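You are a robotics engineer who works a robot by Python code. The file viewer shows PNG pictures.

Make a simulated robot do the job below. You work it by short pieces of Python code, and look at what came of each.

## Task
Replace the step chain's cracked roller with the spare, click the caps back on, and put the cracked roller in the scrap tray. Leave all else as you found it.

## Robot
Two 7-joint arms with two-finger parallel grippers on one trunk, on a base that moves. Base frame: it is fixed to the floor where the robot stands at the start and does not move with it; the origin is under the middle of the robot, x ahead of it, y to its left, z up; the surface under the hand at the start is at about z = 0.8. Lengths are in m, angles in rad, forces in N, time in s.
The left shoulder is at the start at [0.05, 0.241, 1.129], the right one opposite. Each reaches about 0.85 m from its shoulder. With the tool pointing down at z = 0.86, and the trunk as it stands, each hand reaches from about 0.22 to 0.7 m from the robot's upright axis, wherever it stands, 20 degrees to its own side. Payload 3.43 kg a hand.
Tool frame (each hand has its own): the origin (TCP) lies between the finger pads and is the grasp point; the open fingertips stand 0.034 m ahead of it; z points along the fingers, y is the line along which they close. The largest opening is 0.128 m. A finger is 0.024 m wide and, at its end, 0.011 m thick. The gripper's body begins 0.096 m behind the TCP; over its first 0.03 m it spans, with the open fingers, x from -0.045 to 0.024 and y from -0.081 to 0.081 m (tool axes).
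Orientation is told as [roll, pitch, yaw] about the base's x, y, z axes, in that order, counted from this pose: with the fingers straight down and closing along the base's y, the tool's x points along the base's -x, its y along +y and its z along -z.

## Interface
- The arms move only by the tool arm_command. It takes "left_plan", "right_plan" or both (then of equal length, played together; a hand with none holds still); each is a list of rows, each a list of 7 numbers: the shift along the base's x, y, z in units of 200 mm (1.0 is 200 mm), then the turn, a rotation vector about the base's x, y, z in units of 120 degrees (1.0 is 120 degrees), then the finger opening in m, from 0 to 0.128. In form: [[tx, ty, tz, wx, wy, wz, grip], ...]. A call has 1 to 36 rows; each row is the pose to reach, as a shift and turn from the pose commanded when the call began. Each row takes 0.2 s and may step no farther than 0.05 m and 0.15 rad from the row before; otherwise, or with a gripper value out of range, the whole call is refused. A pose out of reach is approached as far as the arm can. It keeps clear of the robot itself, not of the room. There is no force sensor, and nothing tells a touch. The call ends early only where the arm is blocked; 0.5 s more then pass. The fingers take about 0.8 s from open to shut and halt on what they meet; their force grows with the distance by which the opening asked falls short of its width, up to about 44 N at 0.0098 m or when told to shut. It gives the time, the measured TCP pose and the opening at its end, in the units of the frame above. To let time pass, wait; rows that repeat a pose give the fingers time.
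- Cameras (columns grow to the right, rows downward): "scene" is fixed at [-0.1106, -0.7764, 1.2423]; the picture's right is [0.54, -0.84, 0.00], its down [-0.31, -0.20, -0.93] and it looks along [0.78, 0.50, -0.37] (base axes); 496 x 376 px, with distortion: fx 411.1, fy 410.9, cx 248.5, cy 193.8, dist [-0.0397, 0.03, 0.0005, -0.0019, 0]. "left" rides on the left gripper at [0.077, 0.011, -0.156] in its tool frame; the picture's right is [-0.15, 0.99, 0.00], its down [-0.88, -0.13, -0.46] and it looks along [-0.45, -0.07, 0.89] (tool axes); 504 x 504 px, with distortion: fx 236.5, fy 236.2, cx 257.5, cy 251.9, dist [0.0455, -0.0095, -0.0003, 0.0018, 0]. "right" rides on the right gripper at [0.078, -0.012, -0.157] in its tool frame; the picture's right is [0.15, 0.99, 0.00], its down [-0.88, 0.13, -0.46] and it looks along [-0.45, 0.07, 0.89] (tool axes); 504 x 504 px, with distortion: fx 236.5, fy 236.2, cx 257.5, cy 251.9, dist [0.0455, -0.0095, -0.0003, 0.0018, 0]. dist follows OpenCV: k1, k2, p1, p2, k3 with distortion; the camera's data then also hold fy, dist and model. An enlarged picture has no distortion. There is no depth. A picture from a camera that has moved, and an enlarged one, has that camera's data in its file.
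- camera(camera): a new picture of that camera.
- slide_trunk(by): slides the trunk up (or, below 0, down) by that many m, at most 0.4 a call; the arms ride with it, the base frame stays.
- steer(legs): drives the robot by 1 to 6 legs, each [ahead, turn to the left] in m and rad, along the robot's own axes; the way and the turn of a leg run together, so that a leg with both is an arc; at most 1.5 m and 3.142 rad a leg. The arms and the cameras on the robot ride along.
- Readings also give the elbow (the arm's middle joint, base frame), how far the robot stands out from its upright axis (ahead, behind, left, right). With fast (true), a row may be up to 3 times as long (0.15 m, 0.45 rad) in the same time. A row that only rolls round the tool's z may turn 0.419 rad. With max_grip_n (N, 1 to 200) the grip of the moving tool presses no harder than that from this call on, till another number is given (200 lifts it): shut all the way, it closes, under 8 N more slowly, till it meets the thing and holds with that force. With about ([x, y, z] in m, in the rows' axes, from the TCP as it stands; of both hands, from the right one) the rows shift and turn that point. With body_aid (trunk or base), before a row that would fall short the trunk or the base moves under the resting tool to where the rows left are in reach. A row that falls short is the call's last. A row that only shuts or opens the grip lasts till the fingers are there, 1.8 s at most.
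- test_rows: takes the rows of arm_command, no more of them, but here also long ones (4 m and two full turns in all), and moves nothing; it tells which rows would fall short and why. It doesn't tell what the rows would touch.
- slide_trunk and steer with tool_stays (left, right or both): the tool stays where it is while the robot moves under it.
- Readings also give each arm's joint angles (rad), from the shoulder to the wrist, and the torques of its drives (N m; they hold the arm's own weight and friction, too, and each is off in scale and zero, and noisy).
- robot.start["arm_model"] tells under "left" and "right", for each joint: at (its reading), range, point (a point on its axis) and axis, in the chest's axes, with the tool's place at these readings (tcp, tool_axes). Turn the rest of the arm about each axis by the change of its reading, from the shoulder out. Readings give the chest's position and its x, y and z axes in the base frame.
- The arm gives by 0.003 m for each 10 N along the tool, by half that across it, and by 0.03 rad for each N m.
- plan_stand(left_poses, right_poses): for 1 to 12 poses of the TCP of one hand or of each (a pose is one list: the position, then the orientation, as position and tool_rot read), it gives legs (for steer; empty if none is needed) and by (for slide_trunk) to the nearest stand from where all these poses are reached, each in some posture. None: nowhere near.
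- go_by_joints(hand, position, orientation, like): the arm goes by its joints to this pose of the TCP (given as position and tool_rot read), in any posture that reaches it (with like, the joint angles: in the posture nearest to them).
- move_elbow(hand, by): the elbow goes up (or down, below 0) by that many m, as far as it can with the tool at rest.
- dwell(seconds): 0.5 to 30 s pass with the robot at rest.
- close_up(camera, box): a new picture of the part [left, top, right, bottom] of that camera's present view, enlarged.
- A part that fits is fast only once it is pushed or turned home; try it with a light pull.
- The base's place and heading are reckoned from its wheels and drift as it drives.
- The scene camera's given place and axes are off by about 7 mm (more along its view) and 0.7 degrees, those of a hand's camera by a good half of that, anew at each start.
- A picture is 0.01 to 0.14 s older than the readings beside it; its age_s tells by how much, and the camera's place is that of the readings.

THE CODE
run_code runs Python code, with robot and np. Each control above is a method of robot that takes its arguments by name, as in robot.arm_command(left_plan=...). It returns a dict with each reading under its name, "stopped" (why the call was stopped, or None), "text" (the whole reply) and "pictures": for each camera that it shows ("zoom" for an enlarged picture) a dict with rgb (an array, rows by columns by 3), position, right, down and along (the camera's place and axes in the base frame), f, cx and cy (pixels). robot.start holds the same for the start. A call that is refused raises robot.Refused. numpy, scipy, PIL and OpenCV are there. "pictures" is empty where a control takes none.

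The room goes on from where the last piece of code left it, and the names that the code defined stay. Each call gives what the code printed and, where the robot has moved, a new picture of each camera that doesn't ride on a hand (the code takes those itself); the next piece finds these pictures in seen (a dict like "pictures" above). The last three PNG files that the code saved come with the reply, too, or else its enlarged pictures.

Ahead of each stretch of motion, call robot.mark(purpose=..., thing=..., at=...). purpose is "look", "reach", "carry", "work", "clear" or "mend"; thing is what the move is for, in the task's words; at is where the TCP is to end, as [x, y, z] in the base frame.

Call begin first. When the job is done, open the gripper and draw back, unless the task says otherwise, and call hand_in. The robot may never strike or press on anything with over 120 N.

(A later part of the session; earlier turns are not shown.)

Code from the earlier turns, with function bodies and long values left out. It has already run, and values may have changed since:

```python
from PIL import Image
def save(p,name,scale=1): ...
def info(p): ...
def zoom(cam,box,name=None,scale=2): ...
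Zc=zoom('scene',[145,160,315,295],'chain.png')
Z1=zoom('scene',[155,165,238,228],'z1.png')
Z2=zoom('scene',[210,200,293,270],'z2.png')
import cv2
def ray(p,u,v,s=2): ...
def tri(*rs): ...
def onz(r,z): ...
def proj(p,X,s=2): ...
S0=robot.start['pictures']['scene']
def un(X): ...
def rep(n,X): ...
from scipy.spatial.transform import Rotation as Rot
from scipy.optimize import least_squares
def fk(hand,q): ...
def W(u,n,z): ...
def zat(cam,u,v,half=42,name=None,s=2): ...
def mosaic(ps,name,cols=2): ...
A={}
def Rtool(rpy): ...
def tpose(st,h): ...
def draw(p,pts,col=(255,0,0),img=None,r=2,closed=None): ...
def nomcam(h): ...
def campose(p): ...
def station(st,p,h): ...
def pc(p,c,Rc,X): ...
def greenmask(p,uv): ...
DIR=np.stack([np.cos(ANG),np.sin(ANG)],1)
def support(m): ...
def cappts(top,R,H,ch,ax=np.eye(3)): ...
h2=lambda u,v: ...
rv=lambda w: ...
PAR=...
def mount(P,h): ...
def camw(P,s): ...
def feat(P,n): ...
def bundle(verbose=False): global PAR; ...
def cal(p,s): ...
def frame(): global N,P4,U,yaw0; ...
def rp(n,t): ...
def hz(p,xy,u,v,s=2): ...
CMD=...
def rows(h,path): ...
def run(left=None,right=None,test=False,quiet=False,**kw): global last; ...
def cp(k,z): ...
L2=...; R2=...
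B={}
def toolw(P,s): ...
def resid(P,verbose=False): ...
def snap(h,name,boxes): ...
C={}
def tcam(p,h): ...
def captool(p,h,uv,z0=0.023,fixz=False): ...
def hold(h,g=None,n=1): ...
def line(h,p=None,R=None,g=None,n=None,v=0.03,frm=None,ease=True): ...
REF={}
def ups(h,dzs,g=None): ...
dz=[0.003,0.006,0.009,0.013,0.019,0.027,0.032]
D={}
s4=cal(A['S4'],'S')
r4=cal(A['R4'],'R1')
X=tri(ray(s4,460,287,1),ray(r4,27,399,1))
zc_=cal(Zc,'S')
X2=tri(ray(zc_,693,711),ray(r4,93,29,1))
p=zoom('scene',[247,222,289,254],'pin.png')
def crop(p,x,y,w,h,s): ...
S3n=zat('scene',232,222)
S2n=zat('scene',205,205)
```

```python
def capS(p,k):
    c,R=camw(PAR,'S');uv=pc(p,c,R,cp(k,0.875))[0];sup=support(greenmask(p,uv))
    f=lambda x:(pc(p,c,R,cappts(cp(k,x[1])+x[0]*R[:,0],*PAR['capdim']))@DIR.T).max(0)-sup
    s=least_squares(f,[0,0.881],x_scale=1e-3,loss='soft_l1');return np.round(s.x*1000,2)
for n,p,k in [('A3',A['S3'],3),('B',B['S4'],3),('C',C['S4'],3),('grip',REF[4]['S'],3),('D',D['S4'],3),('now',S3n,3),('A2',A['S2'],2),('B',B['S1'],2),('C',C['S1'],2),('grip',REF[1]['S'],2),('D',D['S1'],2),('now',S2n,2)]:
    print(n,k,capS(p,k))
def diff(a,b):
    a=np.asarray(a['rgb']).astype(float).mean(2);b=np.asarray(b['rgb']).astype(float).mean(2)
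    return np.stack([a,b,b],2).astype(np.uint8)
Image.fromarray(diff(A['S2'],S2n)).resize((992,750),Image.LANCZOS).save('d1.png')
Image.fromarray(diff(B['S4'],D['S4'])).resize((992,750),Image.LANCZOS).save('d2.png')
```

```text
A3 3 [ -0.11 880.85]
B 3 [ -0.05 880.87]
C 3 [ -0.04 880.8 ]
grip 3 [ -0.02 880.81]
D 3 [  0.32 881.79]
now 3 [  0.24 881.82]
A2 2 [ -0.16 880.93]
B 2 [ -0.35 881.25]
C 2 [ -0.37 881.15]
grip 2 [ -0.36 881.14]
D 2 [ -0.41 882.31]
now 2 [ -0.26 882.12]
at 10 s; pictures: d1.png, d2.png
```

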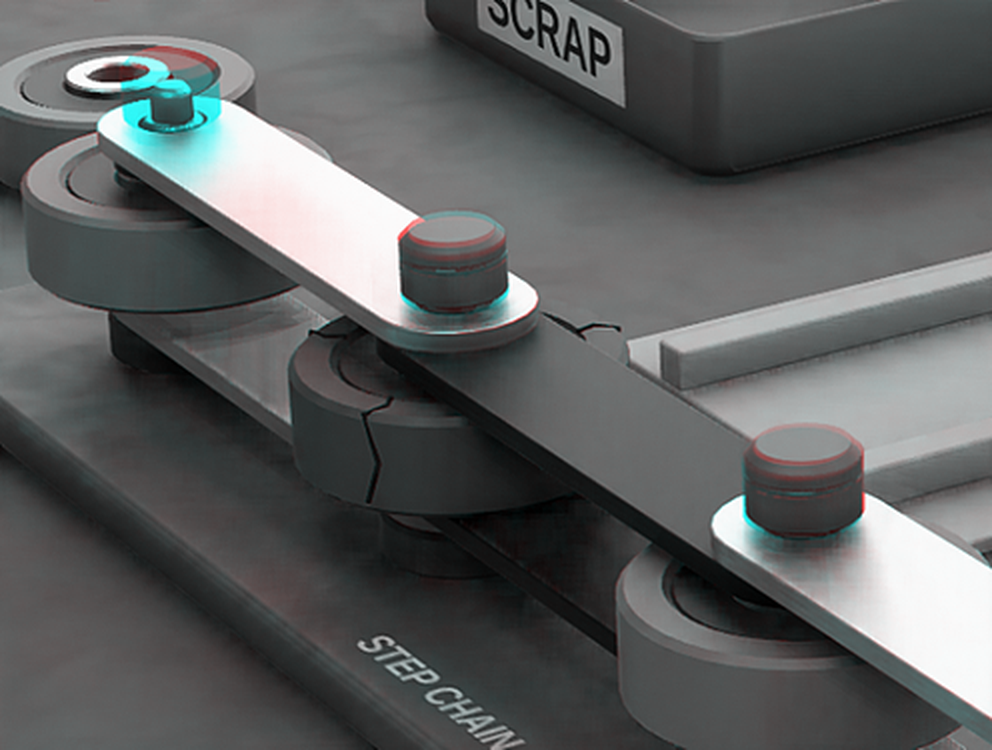

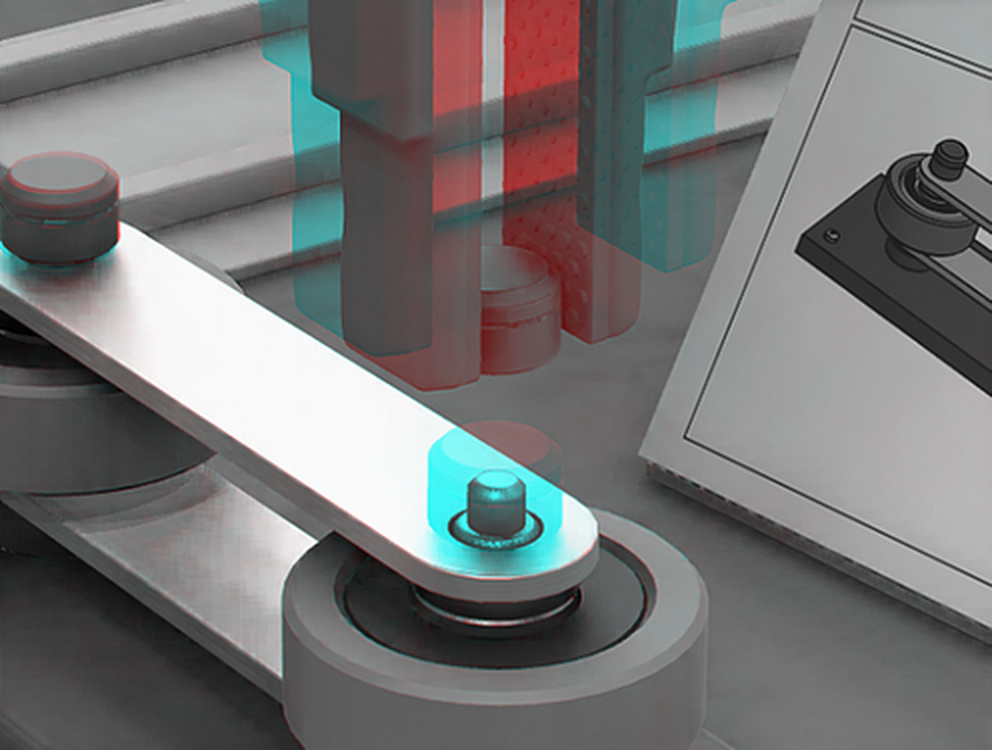

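```python
def path(h,vias,R=None,g=None,rad=0.03,vmax=0.04,v0=0.012,v1=0.005,acc=0.012,frm=None,turn=(0.1,0.85),gat=0.0):
    c=frm or CMD[h];P=[c['p']]+[np.array(v,float) for v in vias];R=c['R'] if R is None else R;g=c['g'] if g is None else g
    pts=[P[0]]
    for i in range(1,len(P)-1):
        a,b,d=P[i-1],P[i],P[i+1];la,lb=np.linalg.norm(b-a),np.linalg.norm(d-b)
        rr=rad[i-1] if np.ndim(rad) else rad
        p0=b+(a-b)/la*min(rr,la*(1 if i==1 else 0.5));p1=b+(d-b)/lb*min(rr,lb*(1 if i==len(P)-2 else 0.5))
        for s in np.linspace(0,1,15): pts.append((1-s)**2*p0+2*s*(1-s)*b+s*s*p1)
    pts.append(P[-1]);pts=np.array(pts);S=np.r_[0,np.cumsum(np.linalg.norm(np.diff(pts,axis=0),axis=1))];Lt=S[-1]
    w=Rot.from_matrix(R@c['R'].T).as_rotvec();ang=np.linalg.norm(w)
    ss=np.linspace(0,Lt,400);v=np.minimum(vmax,np.minimum(np.sqrt(v0**2+2*acc*ss),np.sqrt(v1**2+1.2*acc*(Lt-ss))))
    if ang>1e-6:
        m=(ss>=turn[0]*Lt-0.01)&(ss<=turn[1]*Lt+0.01);v[m]=np.minimum(v[m],0.14/ang*(turn[1]-turn[0])*Lt)
    T=np.r_[0,np.cumsum(np.diff(ss)/(0.5*(v[1:]+v[:-1])))];n=int(np.ceil(T[-1]));out=[]
    for i in range(1,n+1):
        s=np.interp(T[-1]*i/n,T,ss);p=np.array([np.interp(s,S,pts[:,k]) for k in range(3)])
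        f=np.clip((s/Lt-turn[0])/(turn[1]-turn[0]),0,1)
        out.append(dict(p=p,R=rv(w*f)@c['R'],g=g if s/Lt>=gat else c['g']))
    return out
DROP=0.067
SPOT={1:W(0.465,0.10,REF[1]['cmd']['p'][2]-DROP),4:W(-0.15,0.0,REF[4]['cmd']['p'][2]-DROP)}
def above(p,z): return np.array([p[0],p[1],z])
pl=path('left',[above(SPOT[1],0.935),SPOT[1]],rad=0.045,v1=0.003);pr=path('right',[above(SPOT[4],0.936),SPOT[4]],rad=0.045,v1=0.003)
t=run(pl,pr,test=True)
if 'every row is in reach' in t['text']:
    robot.mark(purpose='carry',thing='caps',at=SPOT[1].tolist())
    r=run(pl,pr)
    E={'L':zat('left',259,255),'R':zat('right',257,245)}
    def zS(X,half=42,name=None):
        uv=proj(cal(S0,'S'),X,1)[0];return zat('scene',uv[0],uv[1],half,name)
    E['S1']=zS(SPOT[1]-[0,0,0.025]);E['S4']=zS(SPOT[4]-[0,0,0.025])
    mosaic([E['L'],E['R'],E['S1'],E['S4']],'m1.png')
    print(captool(E['L'],'left',(252,200)));print(captool(E['R'],'right',(252,200)))
```

```text
9 rows: every row is in reach
left t 12.1 cmd u,n,z [0.465 0.1  ] 0.836 err mm u,n,z [-0.6 -0.  -0.6] rot mrad [ 6.5 -2.7 -1.6] gap 0.0205 
   q [1.658, 0.812, -1.862, 1.735, -1.552, 1.339, -0.642] tau [12.32, -0.51, 5.77, -0.88, -0.04, -0.11, 0.12] chest z 1.1283
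right t 12.1 cmd u,n,z [-0.15 -0.  ] 0.837 err mm u,n,z [ 0.8 -0.8 -0.2] rot mrad [-2.  3.  1.] gap 0.0206 
   q [-0.752, 1.988, 0.386, 2.002, -1.449, 1.084, -0.955] tau [8.37, 5.62, 5.79, -0.36, 0.04, -0.02, -0.01] chest z 1.1283
(array([ 0.0001, -0.0001,  0.0234]), array([ 2.3, -0.4,  0. , -0.5, -0.7, -0.3,  0.1,  0.6,  0.2,  4. ,  0.1,
       -1. , -1.2, -1.3,  0.4,  5.6]))
(array([-0.0002,  0.0001,  0.0232]), array([ 0.2,  0.5,  0.4, -0.1, -0.2, -0.8, -0.4, -0.4,  3.8,  6.6,  0.3,
       -0.9, -0.3, -1. , -0.4,  1.5]))
at 12 s; pictures: scene, m1.png
```

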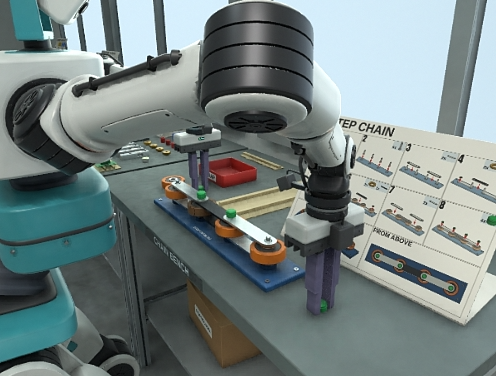

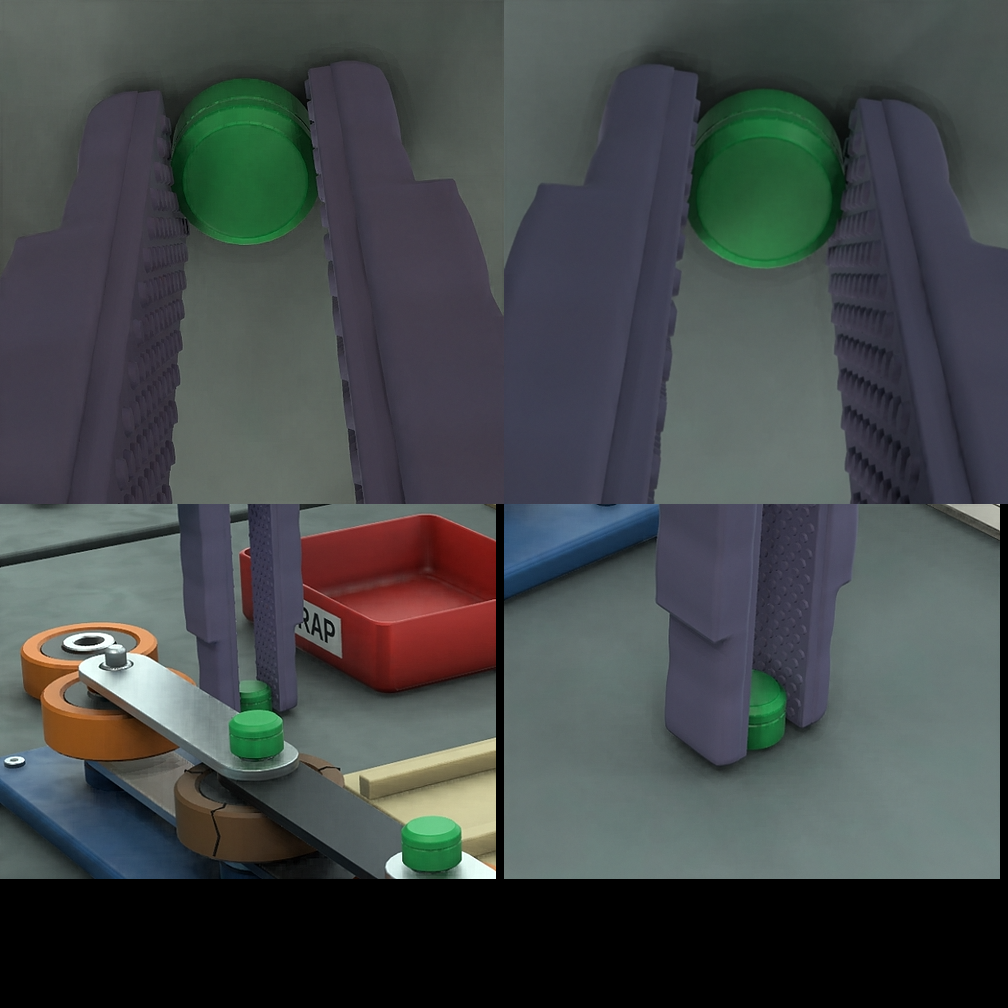

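```python
robot.mark(purpose='clear',thing='caps',at=CMD['right']['p'].tolist())
r=run(hold('left',0.036),hold('right',0.036))
E['L2']=zat('left',259,255);E['R2']=zat('right',257,245)
print(captool(E['L2'],'left',(252,200)));print(captool(E['R2'],'right',(252,200)))
G3=cp(3,REF[4]['cmd']['p'][2]+0.001)
pr=path('right',[above(SPOT[4],0.945),above(G3,0.945),G3],rad=[0.04,0.03])
pl=line('left',above(SPOT[1],0.90),n=4)
t=run(pl,pr,test=True)
if 'every row is in reach' in t['text']:
    robot.mark(purpose='reach',thing='cap 3',at=G3.tolist())
    r=run(pl,pr)
    C['R3b'],=snap('right','R5',[(257,245)]);C['S3']=zS(cp(3,0.88))
    print(captool(C['R3b'],'right',(252,200)))
    mosaic([E['L2'],E['R2'],C['R3b'],C['S3']],'m1.png')
```

```text
left t 12.8 cmd u,n,z [0.465 0.1  ] 0.836 err mm u,n,z [-0.6 -0.  -0.7] rot mrad [ 6.5 -2.7 -1.6] gap 0.0356 
   q [1.658, 0.812, -1.862, 1.735, -1.552, 1.339, -0.642] tau [11.59, -1.29, 5.56, -0.98, 0.03, -0.07, 0.19] chest z 1.1283
right t 12.8 cmd u,n,z [-0.15 -0.  ] 0.837 err mm u,n,z [ 0.8 -0.8 -0.1] rot mrad [-2.8  1.2  1. ] gap 0.0356 
   q [-0.752, 1.988, 0.386, 2.0, -1.449, 1.082, -0.956] tau [7.84, 6.54, 5.9, -0.59, 0.02, -0.05, 0.0] chest z 1.1283
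(array([-0.    , -0.    ,  0.0229]), array([-0.1, -0.1,  0.3, -0. ,  0.1, -0.2,  0.4, -0.7, -0.2,  0.9,  0.1,
       -0.2,  0.3, -0.4, -0.3,  0.4]))
(array([-0.0003,  0.0002,  0.0233]), array([ 0.1,  0. ,  0.7, -0.1,  0.2, -0.4, -0.1, -0.7, -0.3,  4.5,  0.6,
       -0.3,  0.2, -0.4, -0.8,  0.2]))
14 rows: right hand would fall short: row 12, 13, 14 (row 12: joint 1, 2 at its end (1 is at the shoulder); short by 0.016 m and 0.0 rad; another posture of the arm reaches the last pose; with body_aid the robot looks for a place from which the rows are in reach)
at 13 s; pictures: scene, 088_zoom.png, 089_zoom.png
```

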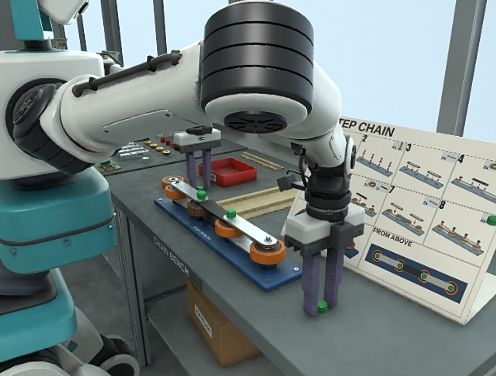

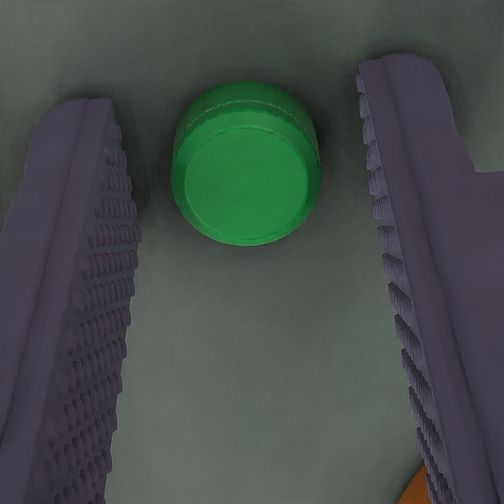

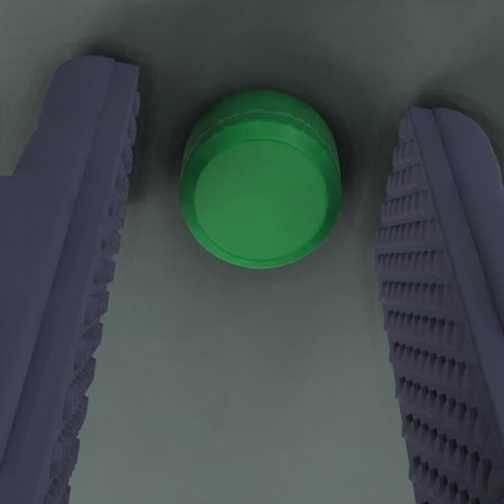

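```python
G2=cp(2,0.904)+[0.0003,0,0];G3=cp(3,0.904)+[0.0003,0,0]
SPOT[2]=W(0.425,0.10,SPOT[1][2]+0.0005);SPOT[3]=W(0.165,0.095,SPOT[1][2]+0.0005)
def tl(h,pts,R=None):
    c=CMD[h];r=robot.test_rows(**{h+'_plan':[[float(x) for x in q] for q in rows(h,[dict(p=np.array(p),R=c['R'] if R is None else R,g=0.04) for p in pts])]});print(h,r['text'])
tl('left',[above(SPOT[1],0.945),above(G2,0.945),G2,above(G3,0.945),G3,above(SPOT[3],0.94),SPOT[3],W(0.2,0,0.95),W(0.29,0.19,0.93),W(0.29,0.19,0.84),W(0.52,0.228,0.93),W(0.52,0.228,0.84)])
tl('right',[above(SPOT[4],0.945),W(0.0667,0,0.945),W(0.0667,0,0.89),W(0.0667,0,0.93),W(-0.08,0,0.94)])
pl=path('left',[above(SPOT[1],0.945),above(G2,0.945),G2],rad=[0.04,0.025])
t=run(pl,test=True)
if 'every row is in reach' in t['text']:
    robot.mark(purpose='reach',thing='cap 2',at=G2.tolist())
    r=run(pl)
    C['L2b'],C['L3b']=snap('left','L5',[(259,255),(235,42)]);C['S2']=zS(cp(2,0.88))
    print(captool(C['L2b'],'left',(252,200)))
    mosaic([C['L2b'],C['S2']],'m1.png')
```

```text
left every row is in reach
right every row is in reach
12 rows: every row is in reach
left t 15.6 cmd u,n,z [0.2668 0.0003] 0.904 err mm u,n,z [0.1 0.3 0.2] rot mrad [ 6.5 -2.7 -1.6] gap 0.0356 
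   q [1.78, 0.353, -1.752, 1.908, -1.419, 1.41, -0.031] tau [11.28, 0.42, 5.42, -1.84, -0.15, -0.23, 0.19] chest z 1.1291
(array([ 0.0005, -0.0001,  0.0228]), array([-0.3, -0.4,  0.4, -0.2,  0.5, -0.3,  0.2, -0.2, -0.7,  1.6,  0.2,
       -0.2,  0.1, -1.1,  0.2,  1.2]))
at 16 s; pictures: scene, m1.png
```

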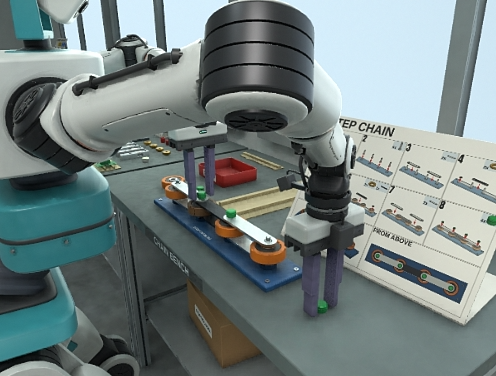

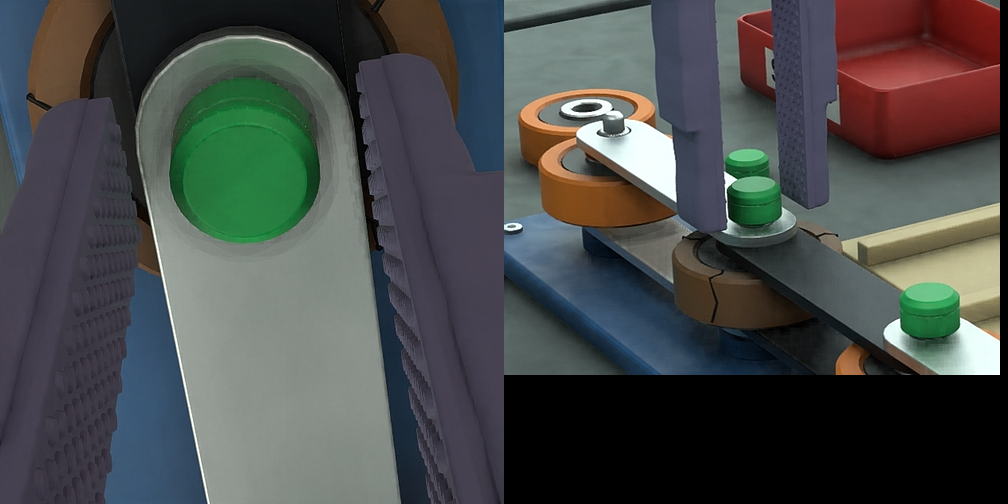

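```python
r=run(hold('left',0.0))
REF[2]=dict(cmd=dict(CMD['left']),pic=zat('left',259,255),S=zS(cp(2,0.86)))
robot.mark(purpose='work',thing='cap 2',at=(G2+[0,0,0.032]).tolist())
r=run(ups('left',[0.002,0.004]))
p1=zat('left',259,255);p2=zS(cp(2,0.86))
mosaic([REF[2]['pic'],p1,REF[2]['S'],p2],'m1.png')
Image.fromarray(diff(REF[2]['S'],p2)).resize((992,750),Image.LANCZOS).save('d1.png')
print(capS(p2,3))
```

```text
left t 16.1 cmd u,n,z [0.2668 0.0003] 0.904 err mm u,n,z [0.2 0.2 0.2] rot mrad [ 6.5 -2.7  0.4] gap 0.0207 
   q [1.78, 0.353, -1.752, 1.909, -1.419, 1.408, -0.03] tau [11.71, 0.02, 5.58, -1.81, 0.08, -0.06, 0.14] chest z 1.1291
left t 16.8 cmd u,n,z [0.2668 0.0003] 0.908 err mm u,n,z [0.  0.9 0. ] rot mrad [ 6.5 -2.7 -1.6] gap 0.0205 
   q [1.785, 0.353, -1.747, 1.909, -1.412, 1.415, -0.031] tau [11.28, 0.51, 5.72, -1.91, 0.03, -0.04, 0.14] chest z 1.1291
[  0.15 881.92]
at 17 s; pictures: scene, m1.png, d1.png
```

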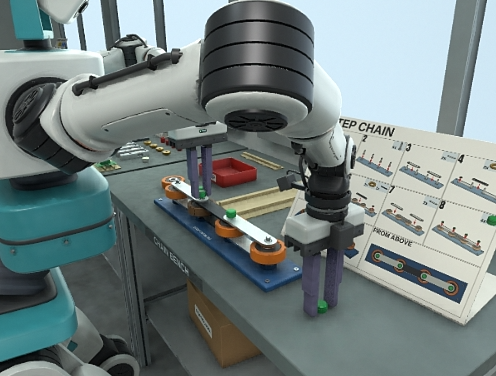

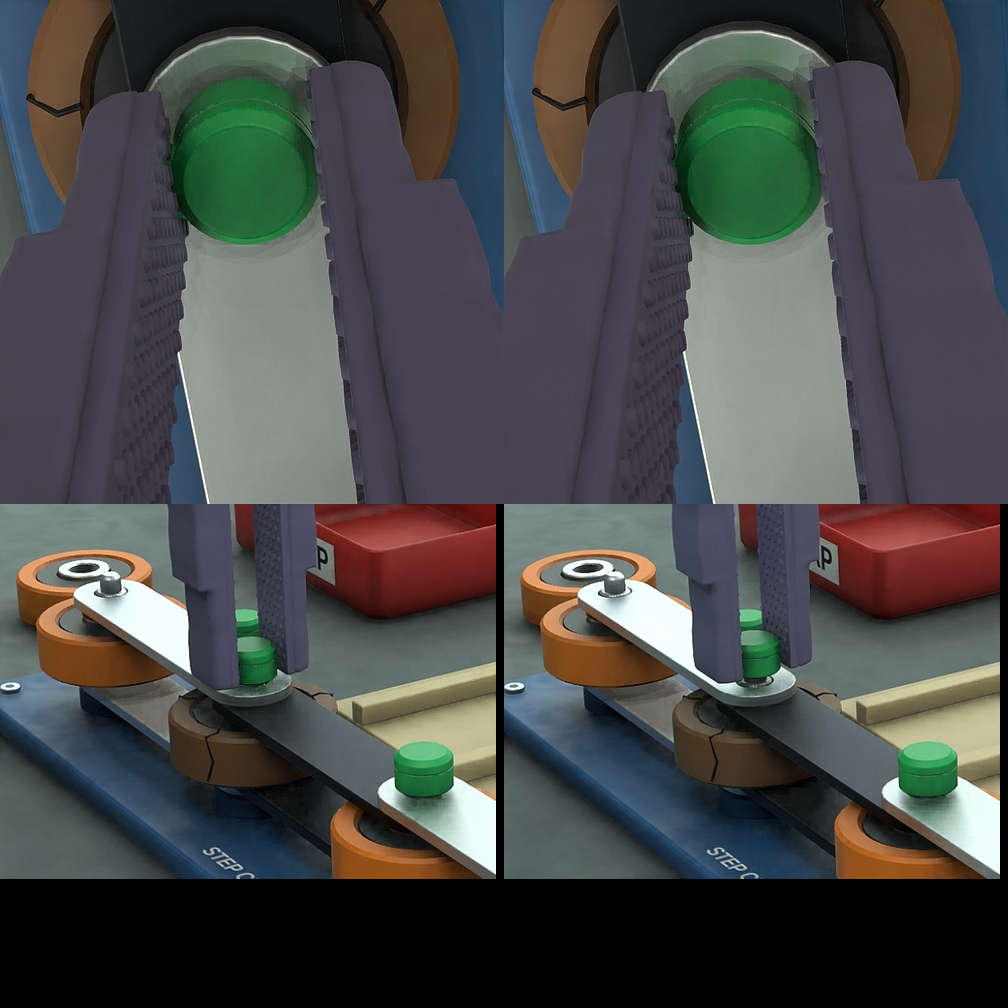

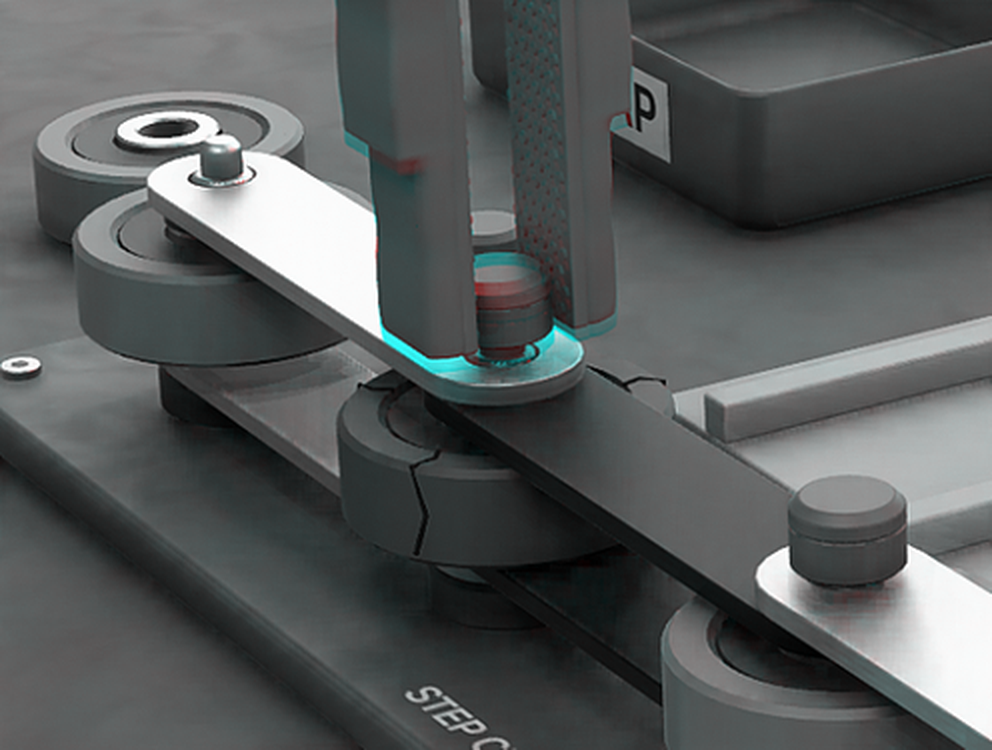

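```python
pl=path('left',[above(G2,0.942),above(SPOT[2],0.942),SPOT[2]],rad=[0.018,0.045],v0=0.005,v1=0.003)
robot.mark(purpose='carry',thing='cap 2',at=SPOT[2].tolist())
r=run(pl)
E['c2']=zat('left',259,255);print(captool(E['c2'],'left',(252,200)))
robot.mark(purpose='clear',thing='cap 2',at=SPOT[2].tolist())
r=run(hold('left',0.036))
E['c2o']=zat('left',259,255);print(captool(E['c2o'],'left',(252,200)))
pl=path('left',[above(SPOT[2],0.945),above(G3,0.945),G3],rad=[0.04,0.025])
t=run(pl,test=True)
if 'every row is in reach' in t['text']:
    robot.mark(purpose='reach',thing='cap 3',at=G3.tolist())
    r=run(pl)
    C['L3c'],C['L4c']=snap('left','L6',[(259,255),(235,42)]);C['S3']=zS(cp(3,0.88))
    print(captool(C['L3c'],'left',(252,200)))
    mosaic([E['c2'],E['c2o'],C['L3c'],C['S3']],'m1.png')
```

```text
left t 19.5 cmd u,n,z [0.425 0.1  ] 0.8365 err mm u,n,z [-0.   1.3  0.5] rot mrad [ 6.5 -2.7  0.4] gap 0.0205 
   q [1.642, 0.71, -1.84, 1.716, -1.552, 1.347, -0.56] tau [12.45, 0.04, 5.74, -0.79, -0.09, -0.18, 0.21] chest z 1.1286
(array([ 0.0001, -0.0001,  0.0232]), array([ 2.4, -0.6,  0.2, -0.7, -0.6, -0.3,  0.2,  0.6,  0.2,  2.7,  0. ,
       -1.1, -1.2, -1.1,  0.5,  6. ]))
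left t 20.3 cmd u,n,z [0.425 0.1  ] 0.8365 err mm u,n,z [0.  1.2 0.5] rot mrad [ 6.5 -2.7  0.4] gap 0.0354 
   q [1.641, 0.71, -1.84, 1.716, -1.552, 1.347, -0.559] tau [11.96, -0.81, 5.82, -1.05, -0.02, -0.03, 0.13] chest z 1.1286
(array([0.0009, 0.    , 0.0234]), array([ 0. , -0.1,  0.3, -0.6,  0. ,  0. ,  0.9, -0.9, -0.3,  0.8, -0.1,
       -0.2,  0.3, -0.4, -0.2,  0.5]))
14 rows: every row is in reach
left t 23.6 cmd u,n,z [0.1336 0.0003] 0.904 err mm u,n,z [-0.9  0.3  0.5] rot mrad [ 6.8 -1.8 -1.6] gap 0.0354 
   q [1.758, -0.079, -1.728, 1.504, -1.37, 1.419, -0.003] tau [12.12, 1.51, 5.64, -1.82, -0.05, -0.17, 0.3] chest z 1.1289
(array([0.0007, 0.0003, 0.0211]), array([-0. ,  0.7,  0.7, -1. , -1. , -1.2,  1. ,  0.2,  0.2,  3.5, -0.2,
       -0.7, -0.2, -0.9, -0.2,  2.5]))
at 24 s; pictures: scene, m1.png
```

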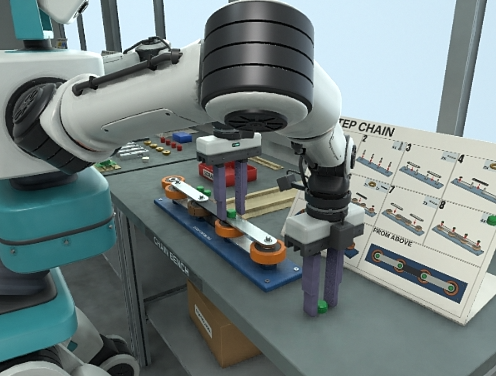

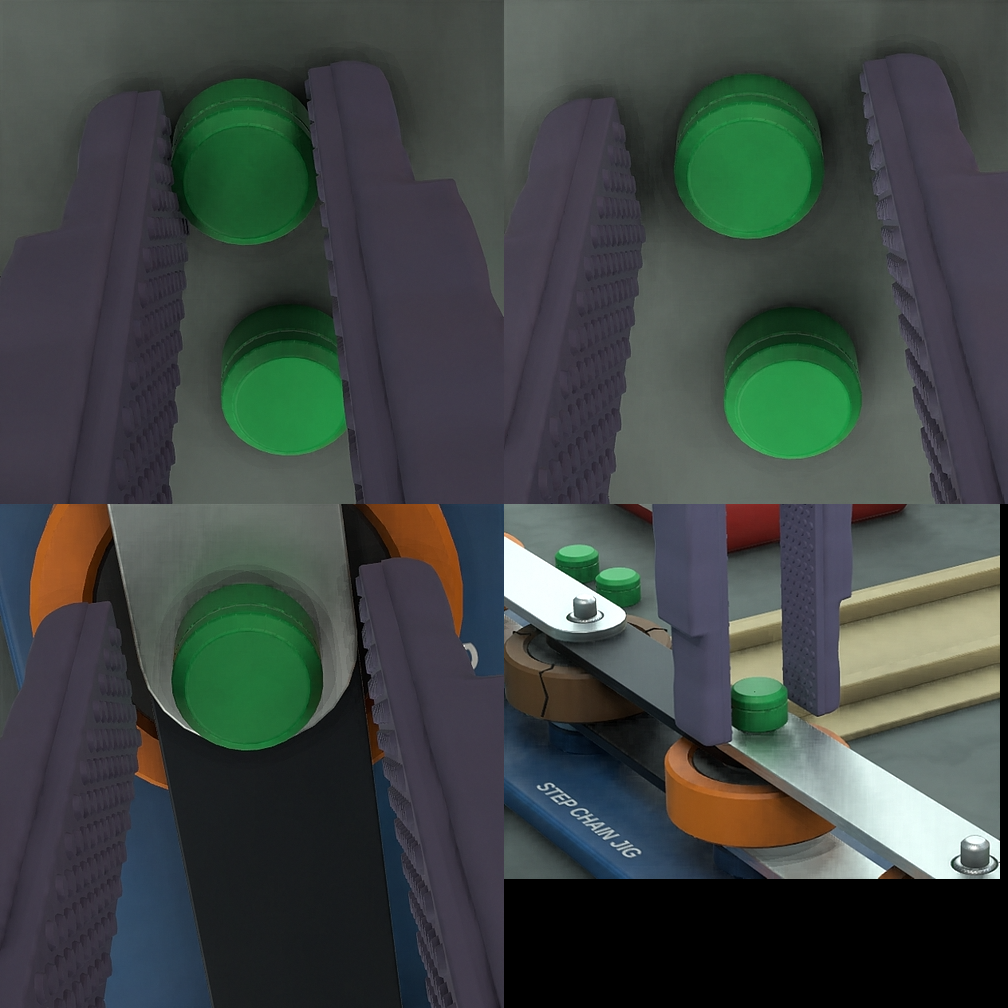

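```python
SPOT[3]=W(0.172,0.095,SPOT[1][2])
r=run(hold('left',0.0))
REF[3]=dict(cmd=dict(CMD['left']),pic=zat('left',259,255),S=zS(cp(3,0.86)))
robot.mark(purpose='work',thing='cap 3',at=above(G3,0.935).tolist())
r=run(ups('left',[0.003,0.007,0.012,0.02,0.028]))
D['L3'],=snap('left','L7',[(259,235)]);D['S3']=zS(cp(3,0.88))
print(captool(D['L3'],'left',(252,280)))
if 0.018<r['left_finger_gap']<0.023:
    pl=path('left',[above(SPOT[3],0.934),SPOT[3]],rad=0.035,v1=0.003)
    robot.mark(purpose='carry',thing='cap 3',at=SPOT[3].tolist())
    r=run(pl)
    robot.mark(purpose='clear',thing='cap 3',at=SPOT[3].tolist())
    r=run(hold('left',0.05))
    E['c3o']=zat('left',259,255);print(captool(E['c3o'],'left',(252,200)))
    Sb=zoom('scene',[160,170,290,270],'sb.png')
    mosaic([D['L3'],E['c3o'],D['S3']],'m1.png')
```

```text
left t 24.3 cmd u,n,z [0.1336 0.0003] 0.904 err mm u,n,z [-1.5  0.2  2.6] rot mrad [ 6.5 -2.7 -1.6] gap 0.0206 
   q [1.759, -0.079, -1.728, 1.506, -1.368, 1.421, -0.003] tau [11.59, 0.93, 5.14, -2.17, 0.01, -0.1, 0.23] chest z 1.1289
left t 25.7 cmd u,n,z [0.1336 0.0003] 0.932 err mm u,n,z [-1.   0.5  1.1] rot mrad [ 6.8 -1.8  0.4] gap 0.0206 
   q [1.801, -0.072, -1.684, 1.499, -1.33, 1.466, -0.012] tau [11.68, 1.01, 5.54, -2.62, -0.03, -0.04, 0.16] chest z 1.1289
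(array([0.0013, 0.    , 0.021 ]), array([ 2.6, -0.1, -0.5, -1.2, -0.4, -0.3,  1.1,  0.9, -0.2,  5.2, -0.9,
       -2.5,  0.5, -2.6,  0.1,  8. ]))
left t 27.7 cmd u,n,z [0.172 0.095] 0.836 err mm u,n,z [ 1.1 -0.3  0.4] rot mrad [ 0.3 -4.5  0.4] gap 0.0206 
   q [1.614, -0.024, -1.829, 1.246, -1.447, 1.339, -0.305] tau [13.74, -0.05, 5.45, -1.54, -0.08, -0.16, 0.32] chest z 1.1296
left t 28.5 cmd u,n,z [0.172 0.095] 0.836 err mm u,n,z [ 1.  -0.4  0.9] rot mrad [ 0.3 -4.5  0.4] gap 0.0506 
   q [1.616, -0.024, -1.827, 1.246, -1.447, 1.339, -0.305] tau [13.09, 0.32, 5.21, -1.66, -0.02, -0.05, 0.18] chest z 1.1296
(array([0.0008, 0.0002, 0.0229]), array([-0.4, -0.2,  0.6,  0. , -0.1, -0.1,  0.6, -0.8, -0.5,  2.5,  0.1,
       -0.1, -0.2, -0.4,  0.5,  0.2]))
at 29 s; pictures: scene, sb.png, m1.png
```

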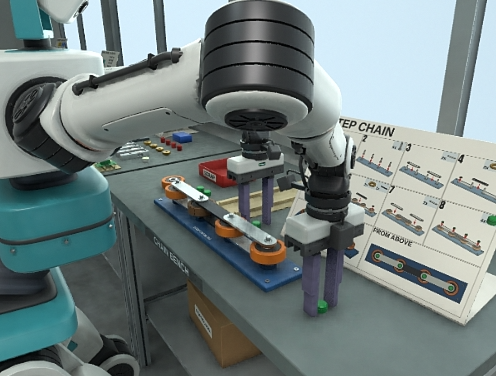

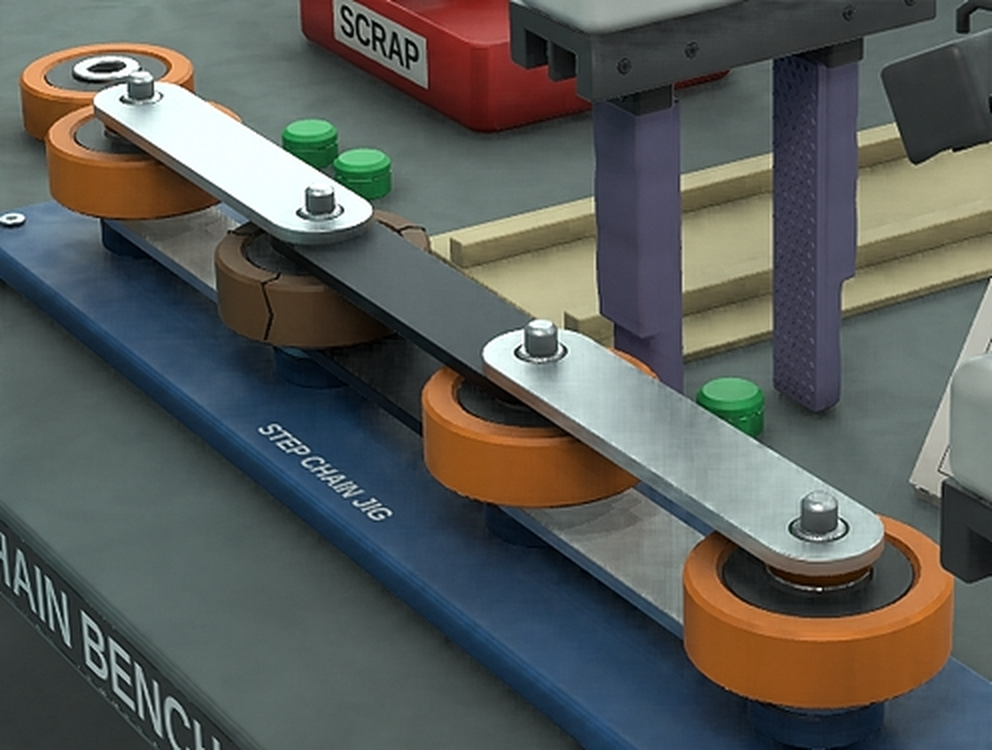

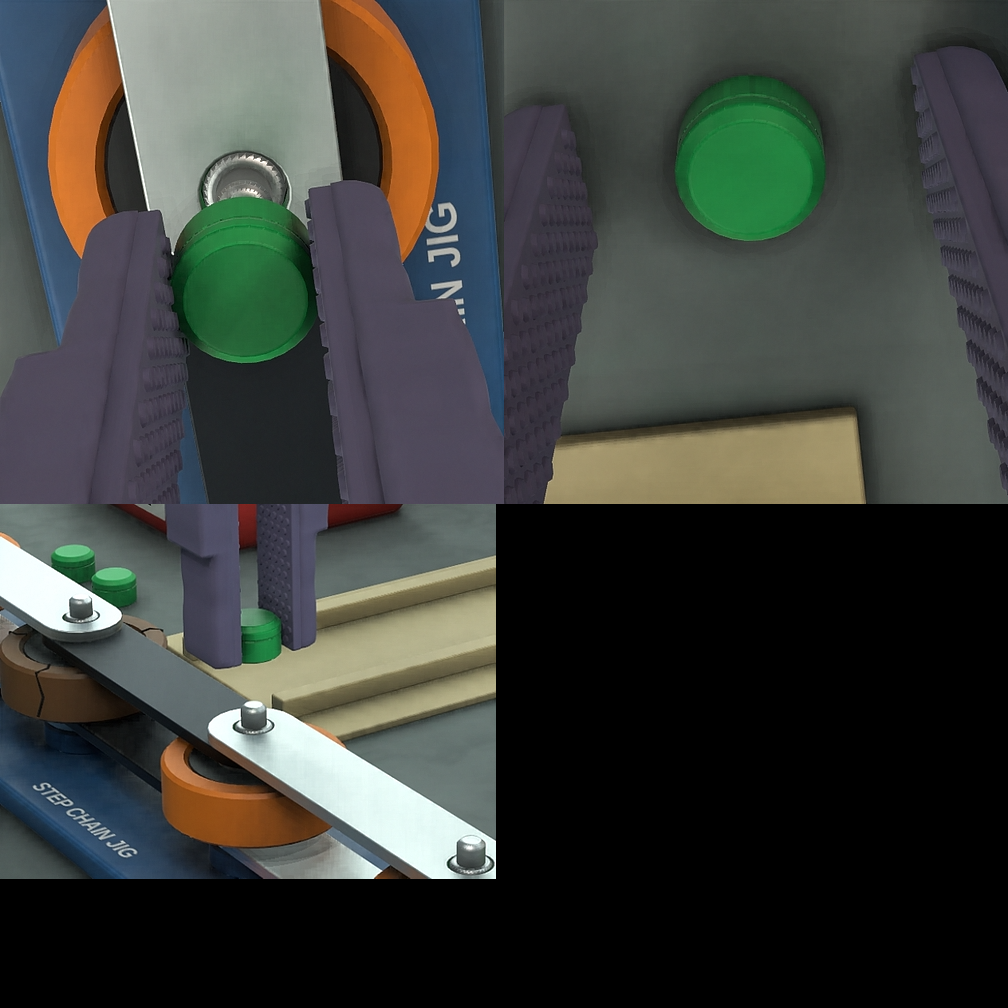

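```python
lr=cal(A['Lrest'],'L1');lr2=cal(B['Lrest'],'L2');z1=cal(Z1,'S');sb=cal(Sb,'S')
rp('rail L a',tri(ray(lr,359,53,1),ray(z1,763,437),ray(lr2,366,405,1)))
rp('rail L b',tri(ray(lr,333,56,1),ray(z1,783,453),ray(lr2,360,376,1)))
rp('rail R a',tri(ray(lr,130,83,1),ray(sb,565,314),ray(lr2,298,146,1)))
rp('rail R b',tri(ray(lr,104,86,1),ray(sb,585,325),ray(lr2,290,107,1)))
print('rail foot',hz(z1,tri(ray(lr,333,56,1),ray(z1,783,453))[0][:2],783,484))
def mid(a,b,z): return (cp(a,z)+cp(b,z))/2
ZP=0.892
GA=mid(1,2,ZP)+[0.0003,0,0];GB=mid(3,4,ZP+0.001)
pl=path('left',[above(SPOT[3],0.94),above(GA,0.94),GA],rad=[0.04,0.03])
pr=path('right',[above(SPOT[4],0.945),above(GB,0.945),GB],rad=[0.04,0.03],g=0.05,gat=0.2)
print(len(pl),len(pr),[round(un(a['p'])[0]-un(b['p'])[0],3) for a,b in zip(pl,pr)])
t=run(pl,pr,test=True)
if 'every row is in reach' in t['text']:
    robot.mark(purpose='reach',thing='silver links',at=GA.tolist())
    r=run(pl,pr)
    F={}
    F['Ln'],F['Lf']=snap('left','L8',[(245,150),(265,312)]);F['Rn'],F['Rf']=snap('right','R8',[(272,130),(250,310)])
    mosaic([F['Ln'],F['Rn'],F['Lf'],F['Rf']],'m1.png')
    Sb=zoom('scene',[160,170,290,270],'sb.png')
```

```text
rail L a [ 0.7159 -0.1359  0.8128] [0.1, 0.2, 0.1] u,n [0.3366 0.0877]
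rail L b [ 0.712  -0.1444  0.8121] [0.5, 0.2, 0.5] u,n [0.3272 0.0873]
rail R a [ 0.6836 -0.2085  0.8118] [0.3, 0.1, 0.2] u,n [0.2571 0.0859]
rail R b [ 0.6799 -0.2179  0.8108] [1.0, 1.3, 0.6] u,n [0.247  0.0861]
rail foot 0.804416517319134
11 12 [np.float64(0.322), np.float64(0.322), np.float64(0.323), np.float64(0.322), np.float64(0.316), np.float64(0.311), np.float64(0.303), np.float64(0.292), np.float64(0.273), np.float64(0.267), np.float64(0.267)]
12 rows: every row is in reach
left t 31.4 cmd u,n,z [0.3335 0.0003] 0.892 err mm u,n,z [ 1.1 -0.1  1.1] rot mrad [1.3 0.5 1.4] gap 0.0506 
   q [1.782, 0.572, -1.801, 2.044, -1.463, 1.391, -0.115] tau [10.45, -0.05, 4.8, -2.24, -0.16, -0.22, 0.19] chest z 1.1289
right t 31.4 cmd u,n,z [0.0668 0.    ] 0.893 err mm u,n,z [ 0.6 -0.1  0.1] rot mrad [-3.2  0.2  1. ] gap 0.0505 
   q [-0.941, 2.538, 0.84, 2.107, -1.257, 1.052, -0.358] tau [10.9, 0.47, 5.2, -1.19, -0.01, -0.13, 0.01] chest z 1.1289
at 31 s; pictures: scene, m1.png, sb.png
```

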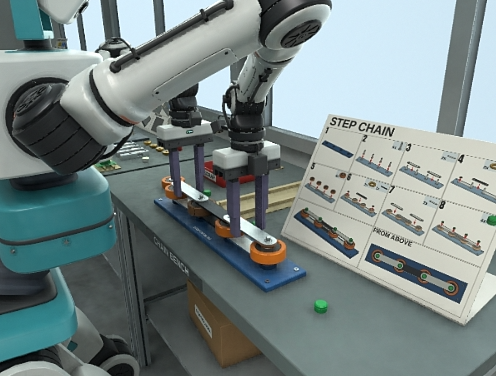

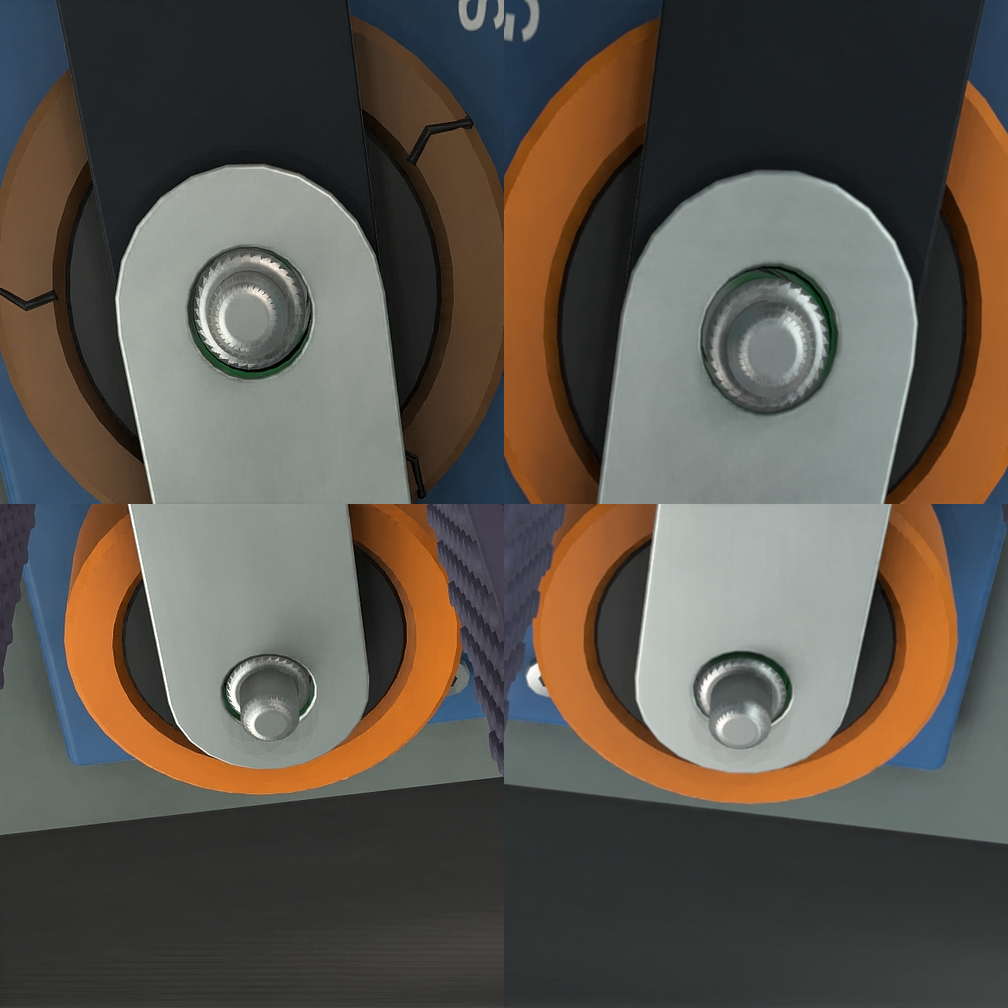

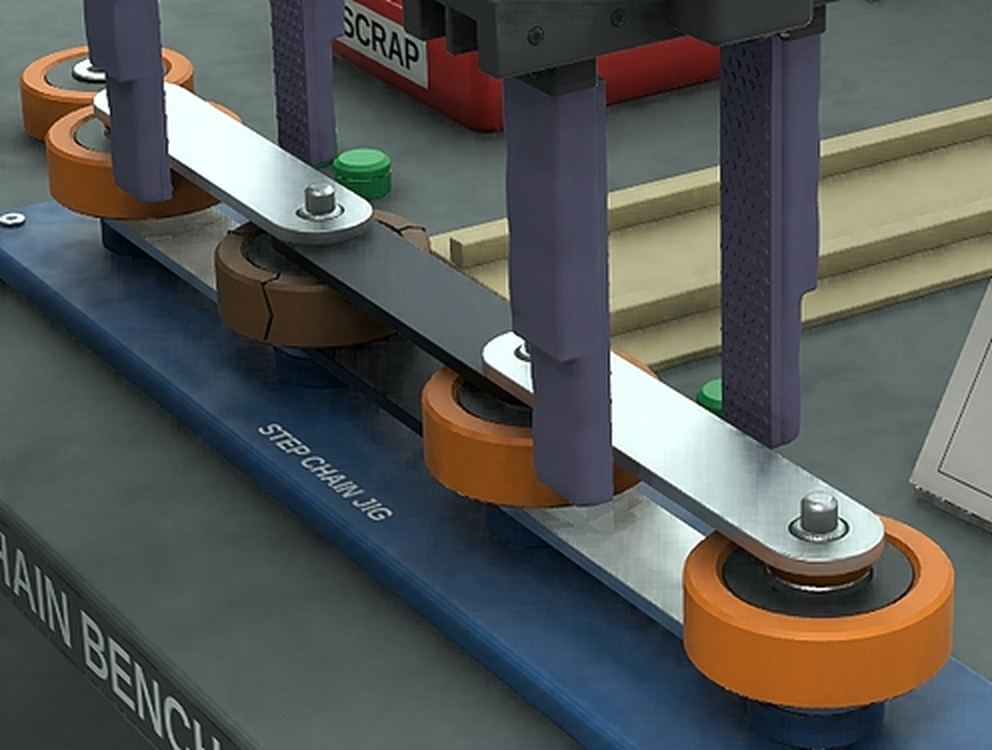

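```python
PITCH=0.13333
def tz(p,h,uv,z): return onz(ray(tcam(p,h),*uv,1),z)
def platetool(h,pn,uvn,pf,uvf,z=None):
    from scipy.optimize import brentq
    if z is None: z=brentq(lambda z:np.linalg.norm(tz(pn,h,uvn,z)-tz(pf,h,uvf,z))-PITCH,-0.03,0.2)
    a,b=tz(pn,h,uvn,z),tz(pf,h,uvf,z);d=a-b
    return (a+b)/2,np.arctan2(d[1],d[0]),a,b
print('A',platetool('left',F['Ln'],(252,313),F['Lf'],(269,189)))
print('B',platetool('right',F['Rn'],(265,339),F['Rf'],(239,185)))
print('pins A',platetool('left',F['Ln'],(248,321),F['Lf'],(270,218)))
print('pins B',platetool('right',F['Rn'],(267,350),F['Rf'],(235,223)))
print('hole dia',np.linalg.norm(tz(F['Ln'],'left',(189,320),0.0255)-tz(F['Ln'],'left',(315,306),0.0255)),'pin',np.linalg.norm(tz(F['Ln'],'left',(194,316),0.028)-tz(F['Ln'],'left',(308,304),0.028)))
```

```text
A (array([0.0007, 0.0002, 0.0258]), np.float64(-0.0012725980841527427), array([0.0674, 0.0001, 0.0258]), array([-0.0659,  0.0003,  0.0258]))
B (array([-0.0003,  0.0005,  0.0275]), np.float64(-7.420491399795967e-05), array([0.0663, 0.0005, 0.0275]), array([-0.067 ,  0.0005,  0.0275]))
pins A (array([0.0006, 0.    , 0.0186]), np.float64(-0.0015219101518838985), array([ 0.0673, -0.0001,  0.0186]), array([-0.0661,  0.0001,  0.0186]))
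pins B (array([-0.001 ,  0.0003,  0.0192]), np.float64(0.00024931258586600834), array([0.0656, 0.0004, 0.0192]), array([-0.0677,  0.0003,  0.0192]))
hole dia 0.01580639339769021 pin 0.014467680032779446
at 31 s; pictures: none, as the robot has not moved
```

```python
r=run(hold('left',0.0),hold('right',0.0))
def lp(h): return (zat('left',245,150),zat('left',265,312)) if h=='left' else (zat('right',272,130),zat('right',250,310))
REF['A']=dict(cmd=dict(CMD['left']),pics=lp('left'));REF['B']=dict(cmd=dict(CMD['right']),pics=lp('right'))
mosaic([REF['A']['pics'][0],REF['B']['pics'][0],REF['A']['pics'][1],REF['B']['pics'][1]],'m1.png')
dz=[0.002,0.005,0.009,0.015,0.023,0.030]
robot.mark(purpose='work',thing='silver links',at=(GA+[0,0,0.03]).tolist())
r=run(ups('left',dz),ups('right',dz))
REF['A']['up']=lp('left');REF['B']['up']=lp('right')
mosaic([REF['A']['up'][0],REF['B']['up'][0],REF['A']['up'][1],REF['B']['up'][1]],'m2.png')
Sb=zoom('scene',[160,160,290,260],'sb.png')
```

```text
left t 32.3 cmd u,n,z [0.3335 0.0003] 0.892 err mm u,n,z [1.  0.2 0.9] rot mrad [1.3 0.5 1.4] gap 0.0333 
   q [1.782, 0.572, -1.801, 2.046, -1.464, 1.391, -0.113] tau [10.85, -0.19, 5.47, -1.84, 0.11, -0.06, 0.11] chest z 1.1289
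right t 32.3 cmd u,n,z [0.0668 0.    ] 0.893 err mm u,n,z [0.6 0.  0.2] rot mrad [-3.2  0.2  1. ] gap 0.0332 
   q [-0.939, 2.538, 0.84, 2.107, -1.257, 1.052, -0.358] tau [10.18, 0.97, 5.36, -1.22, 0.12, -0.08, -0.02] chest z 1.1289
left t 33.9 cmd u,n,z [0.3335 0.0003] 0.922 err mm u,n,z [0.8 0.3 1.2] rot mrad [1.3 0.5 1.4] gap 0.0333 
   q [1.829, 0.579, -1.754, 2.039, -1.395, 1.442, -0.129] tau [11.53, -0.75, 5.99, -2.39, 0.01, -0.04, 0.2] chest z 1.1288
right t 33.9 cmd u,n,z [0.0668 0.    ] 0.923 err mm u,n,z [-0.6 -0.1 -0.7] rot mrad [-3.2  0.2  1. ] gap 0.0332 
   q [-0.878, 2.519, 0.871, 2.101, -1.182, 1.112, -0.396] tau [10.54, 1.42, 5.91, -2.33, 0.04, -0.03, -0.03] chest z 1.1288
at 34 s; pictures: scene, m1.png, m2.png, sb.png
```

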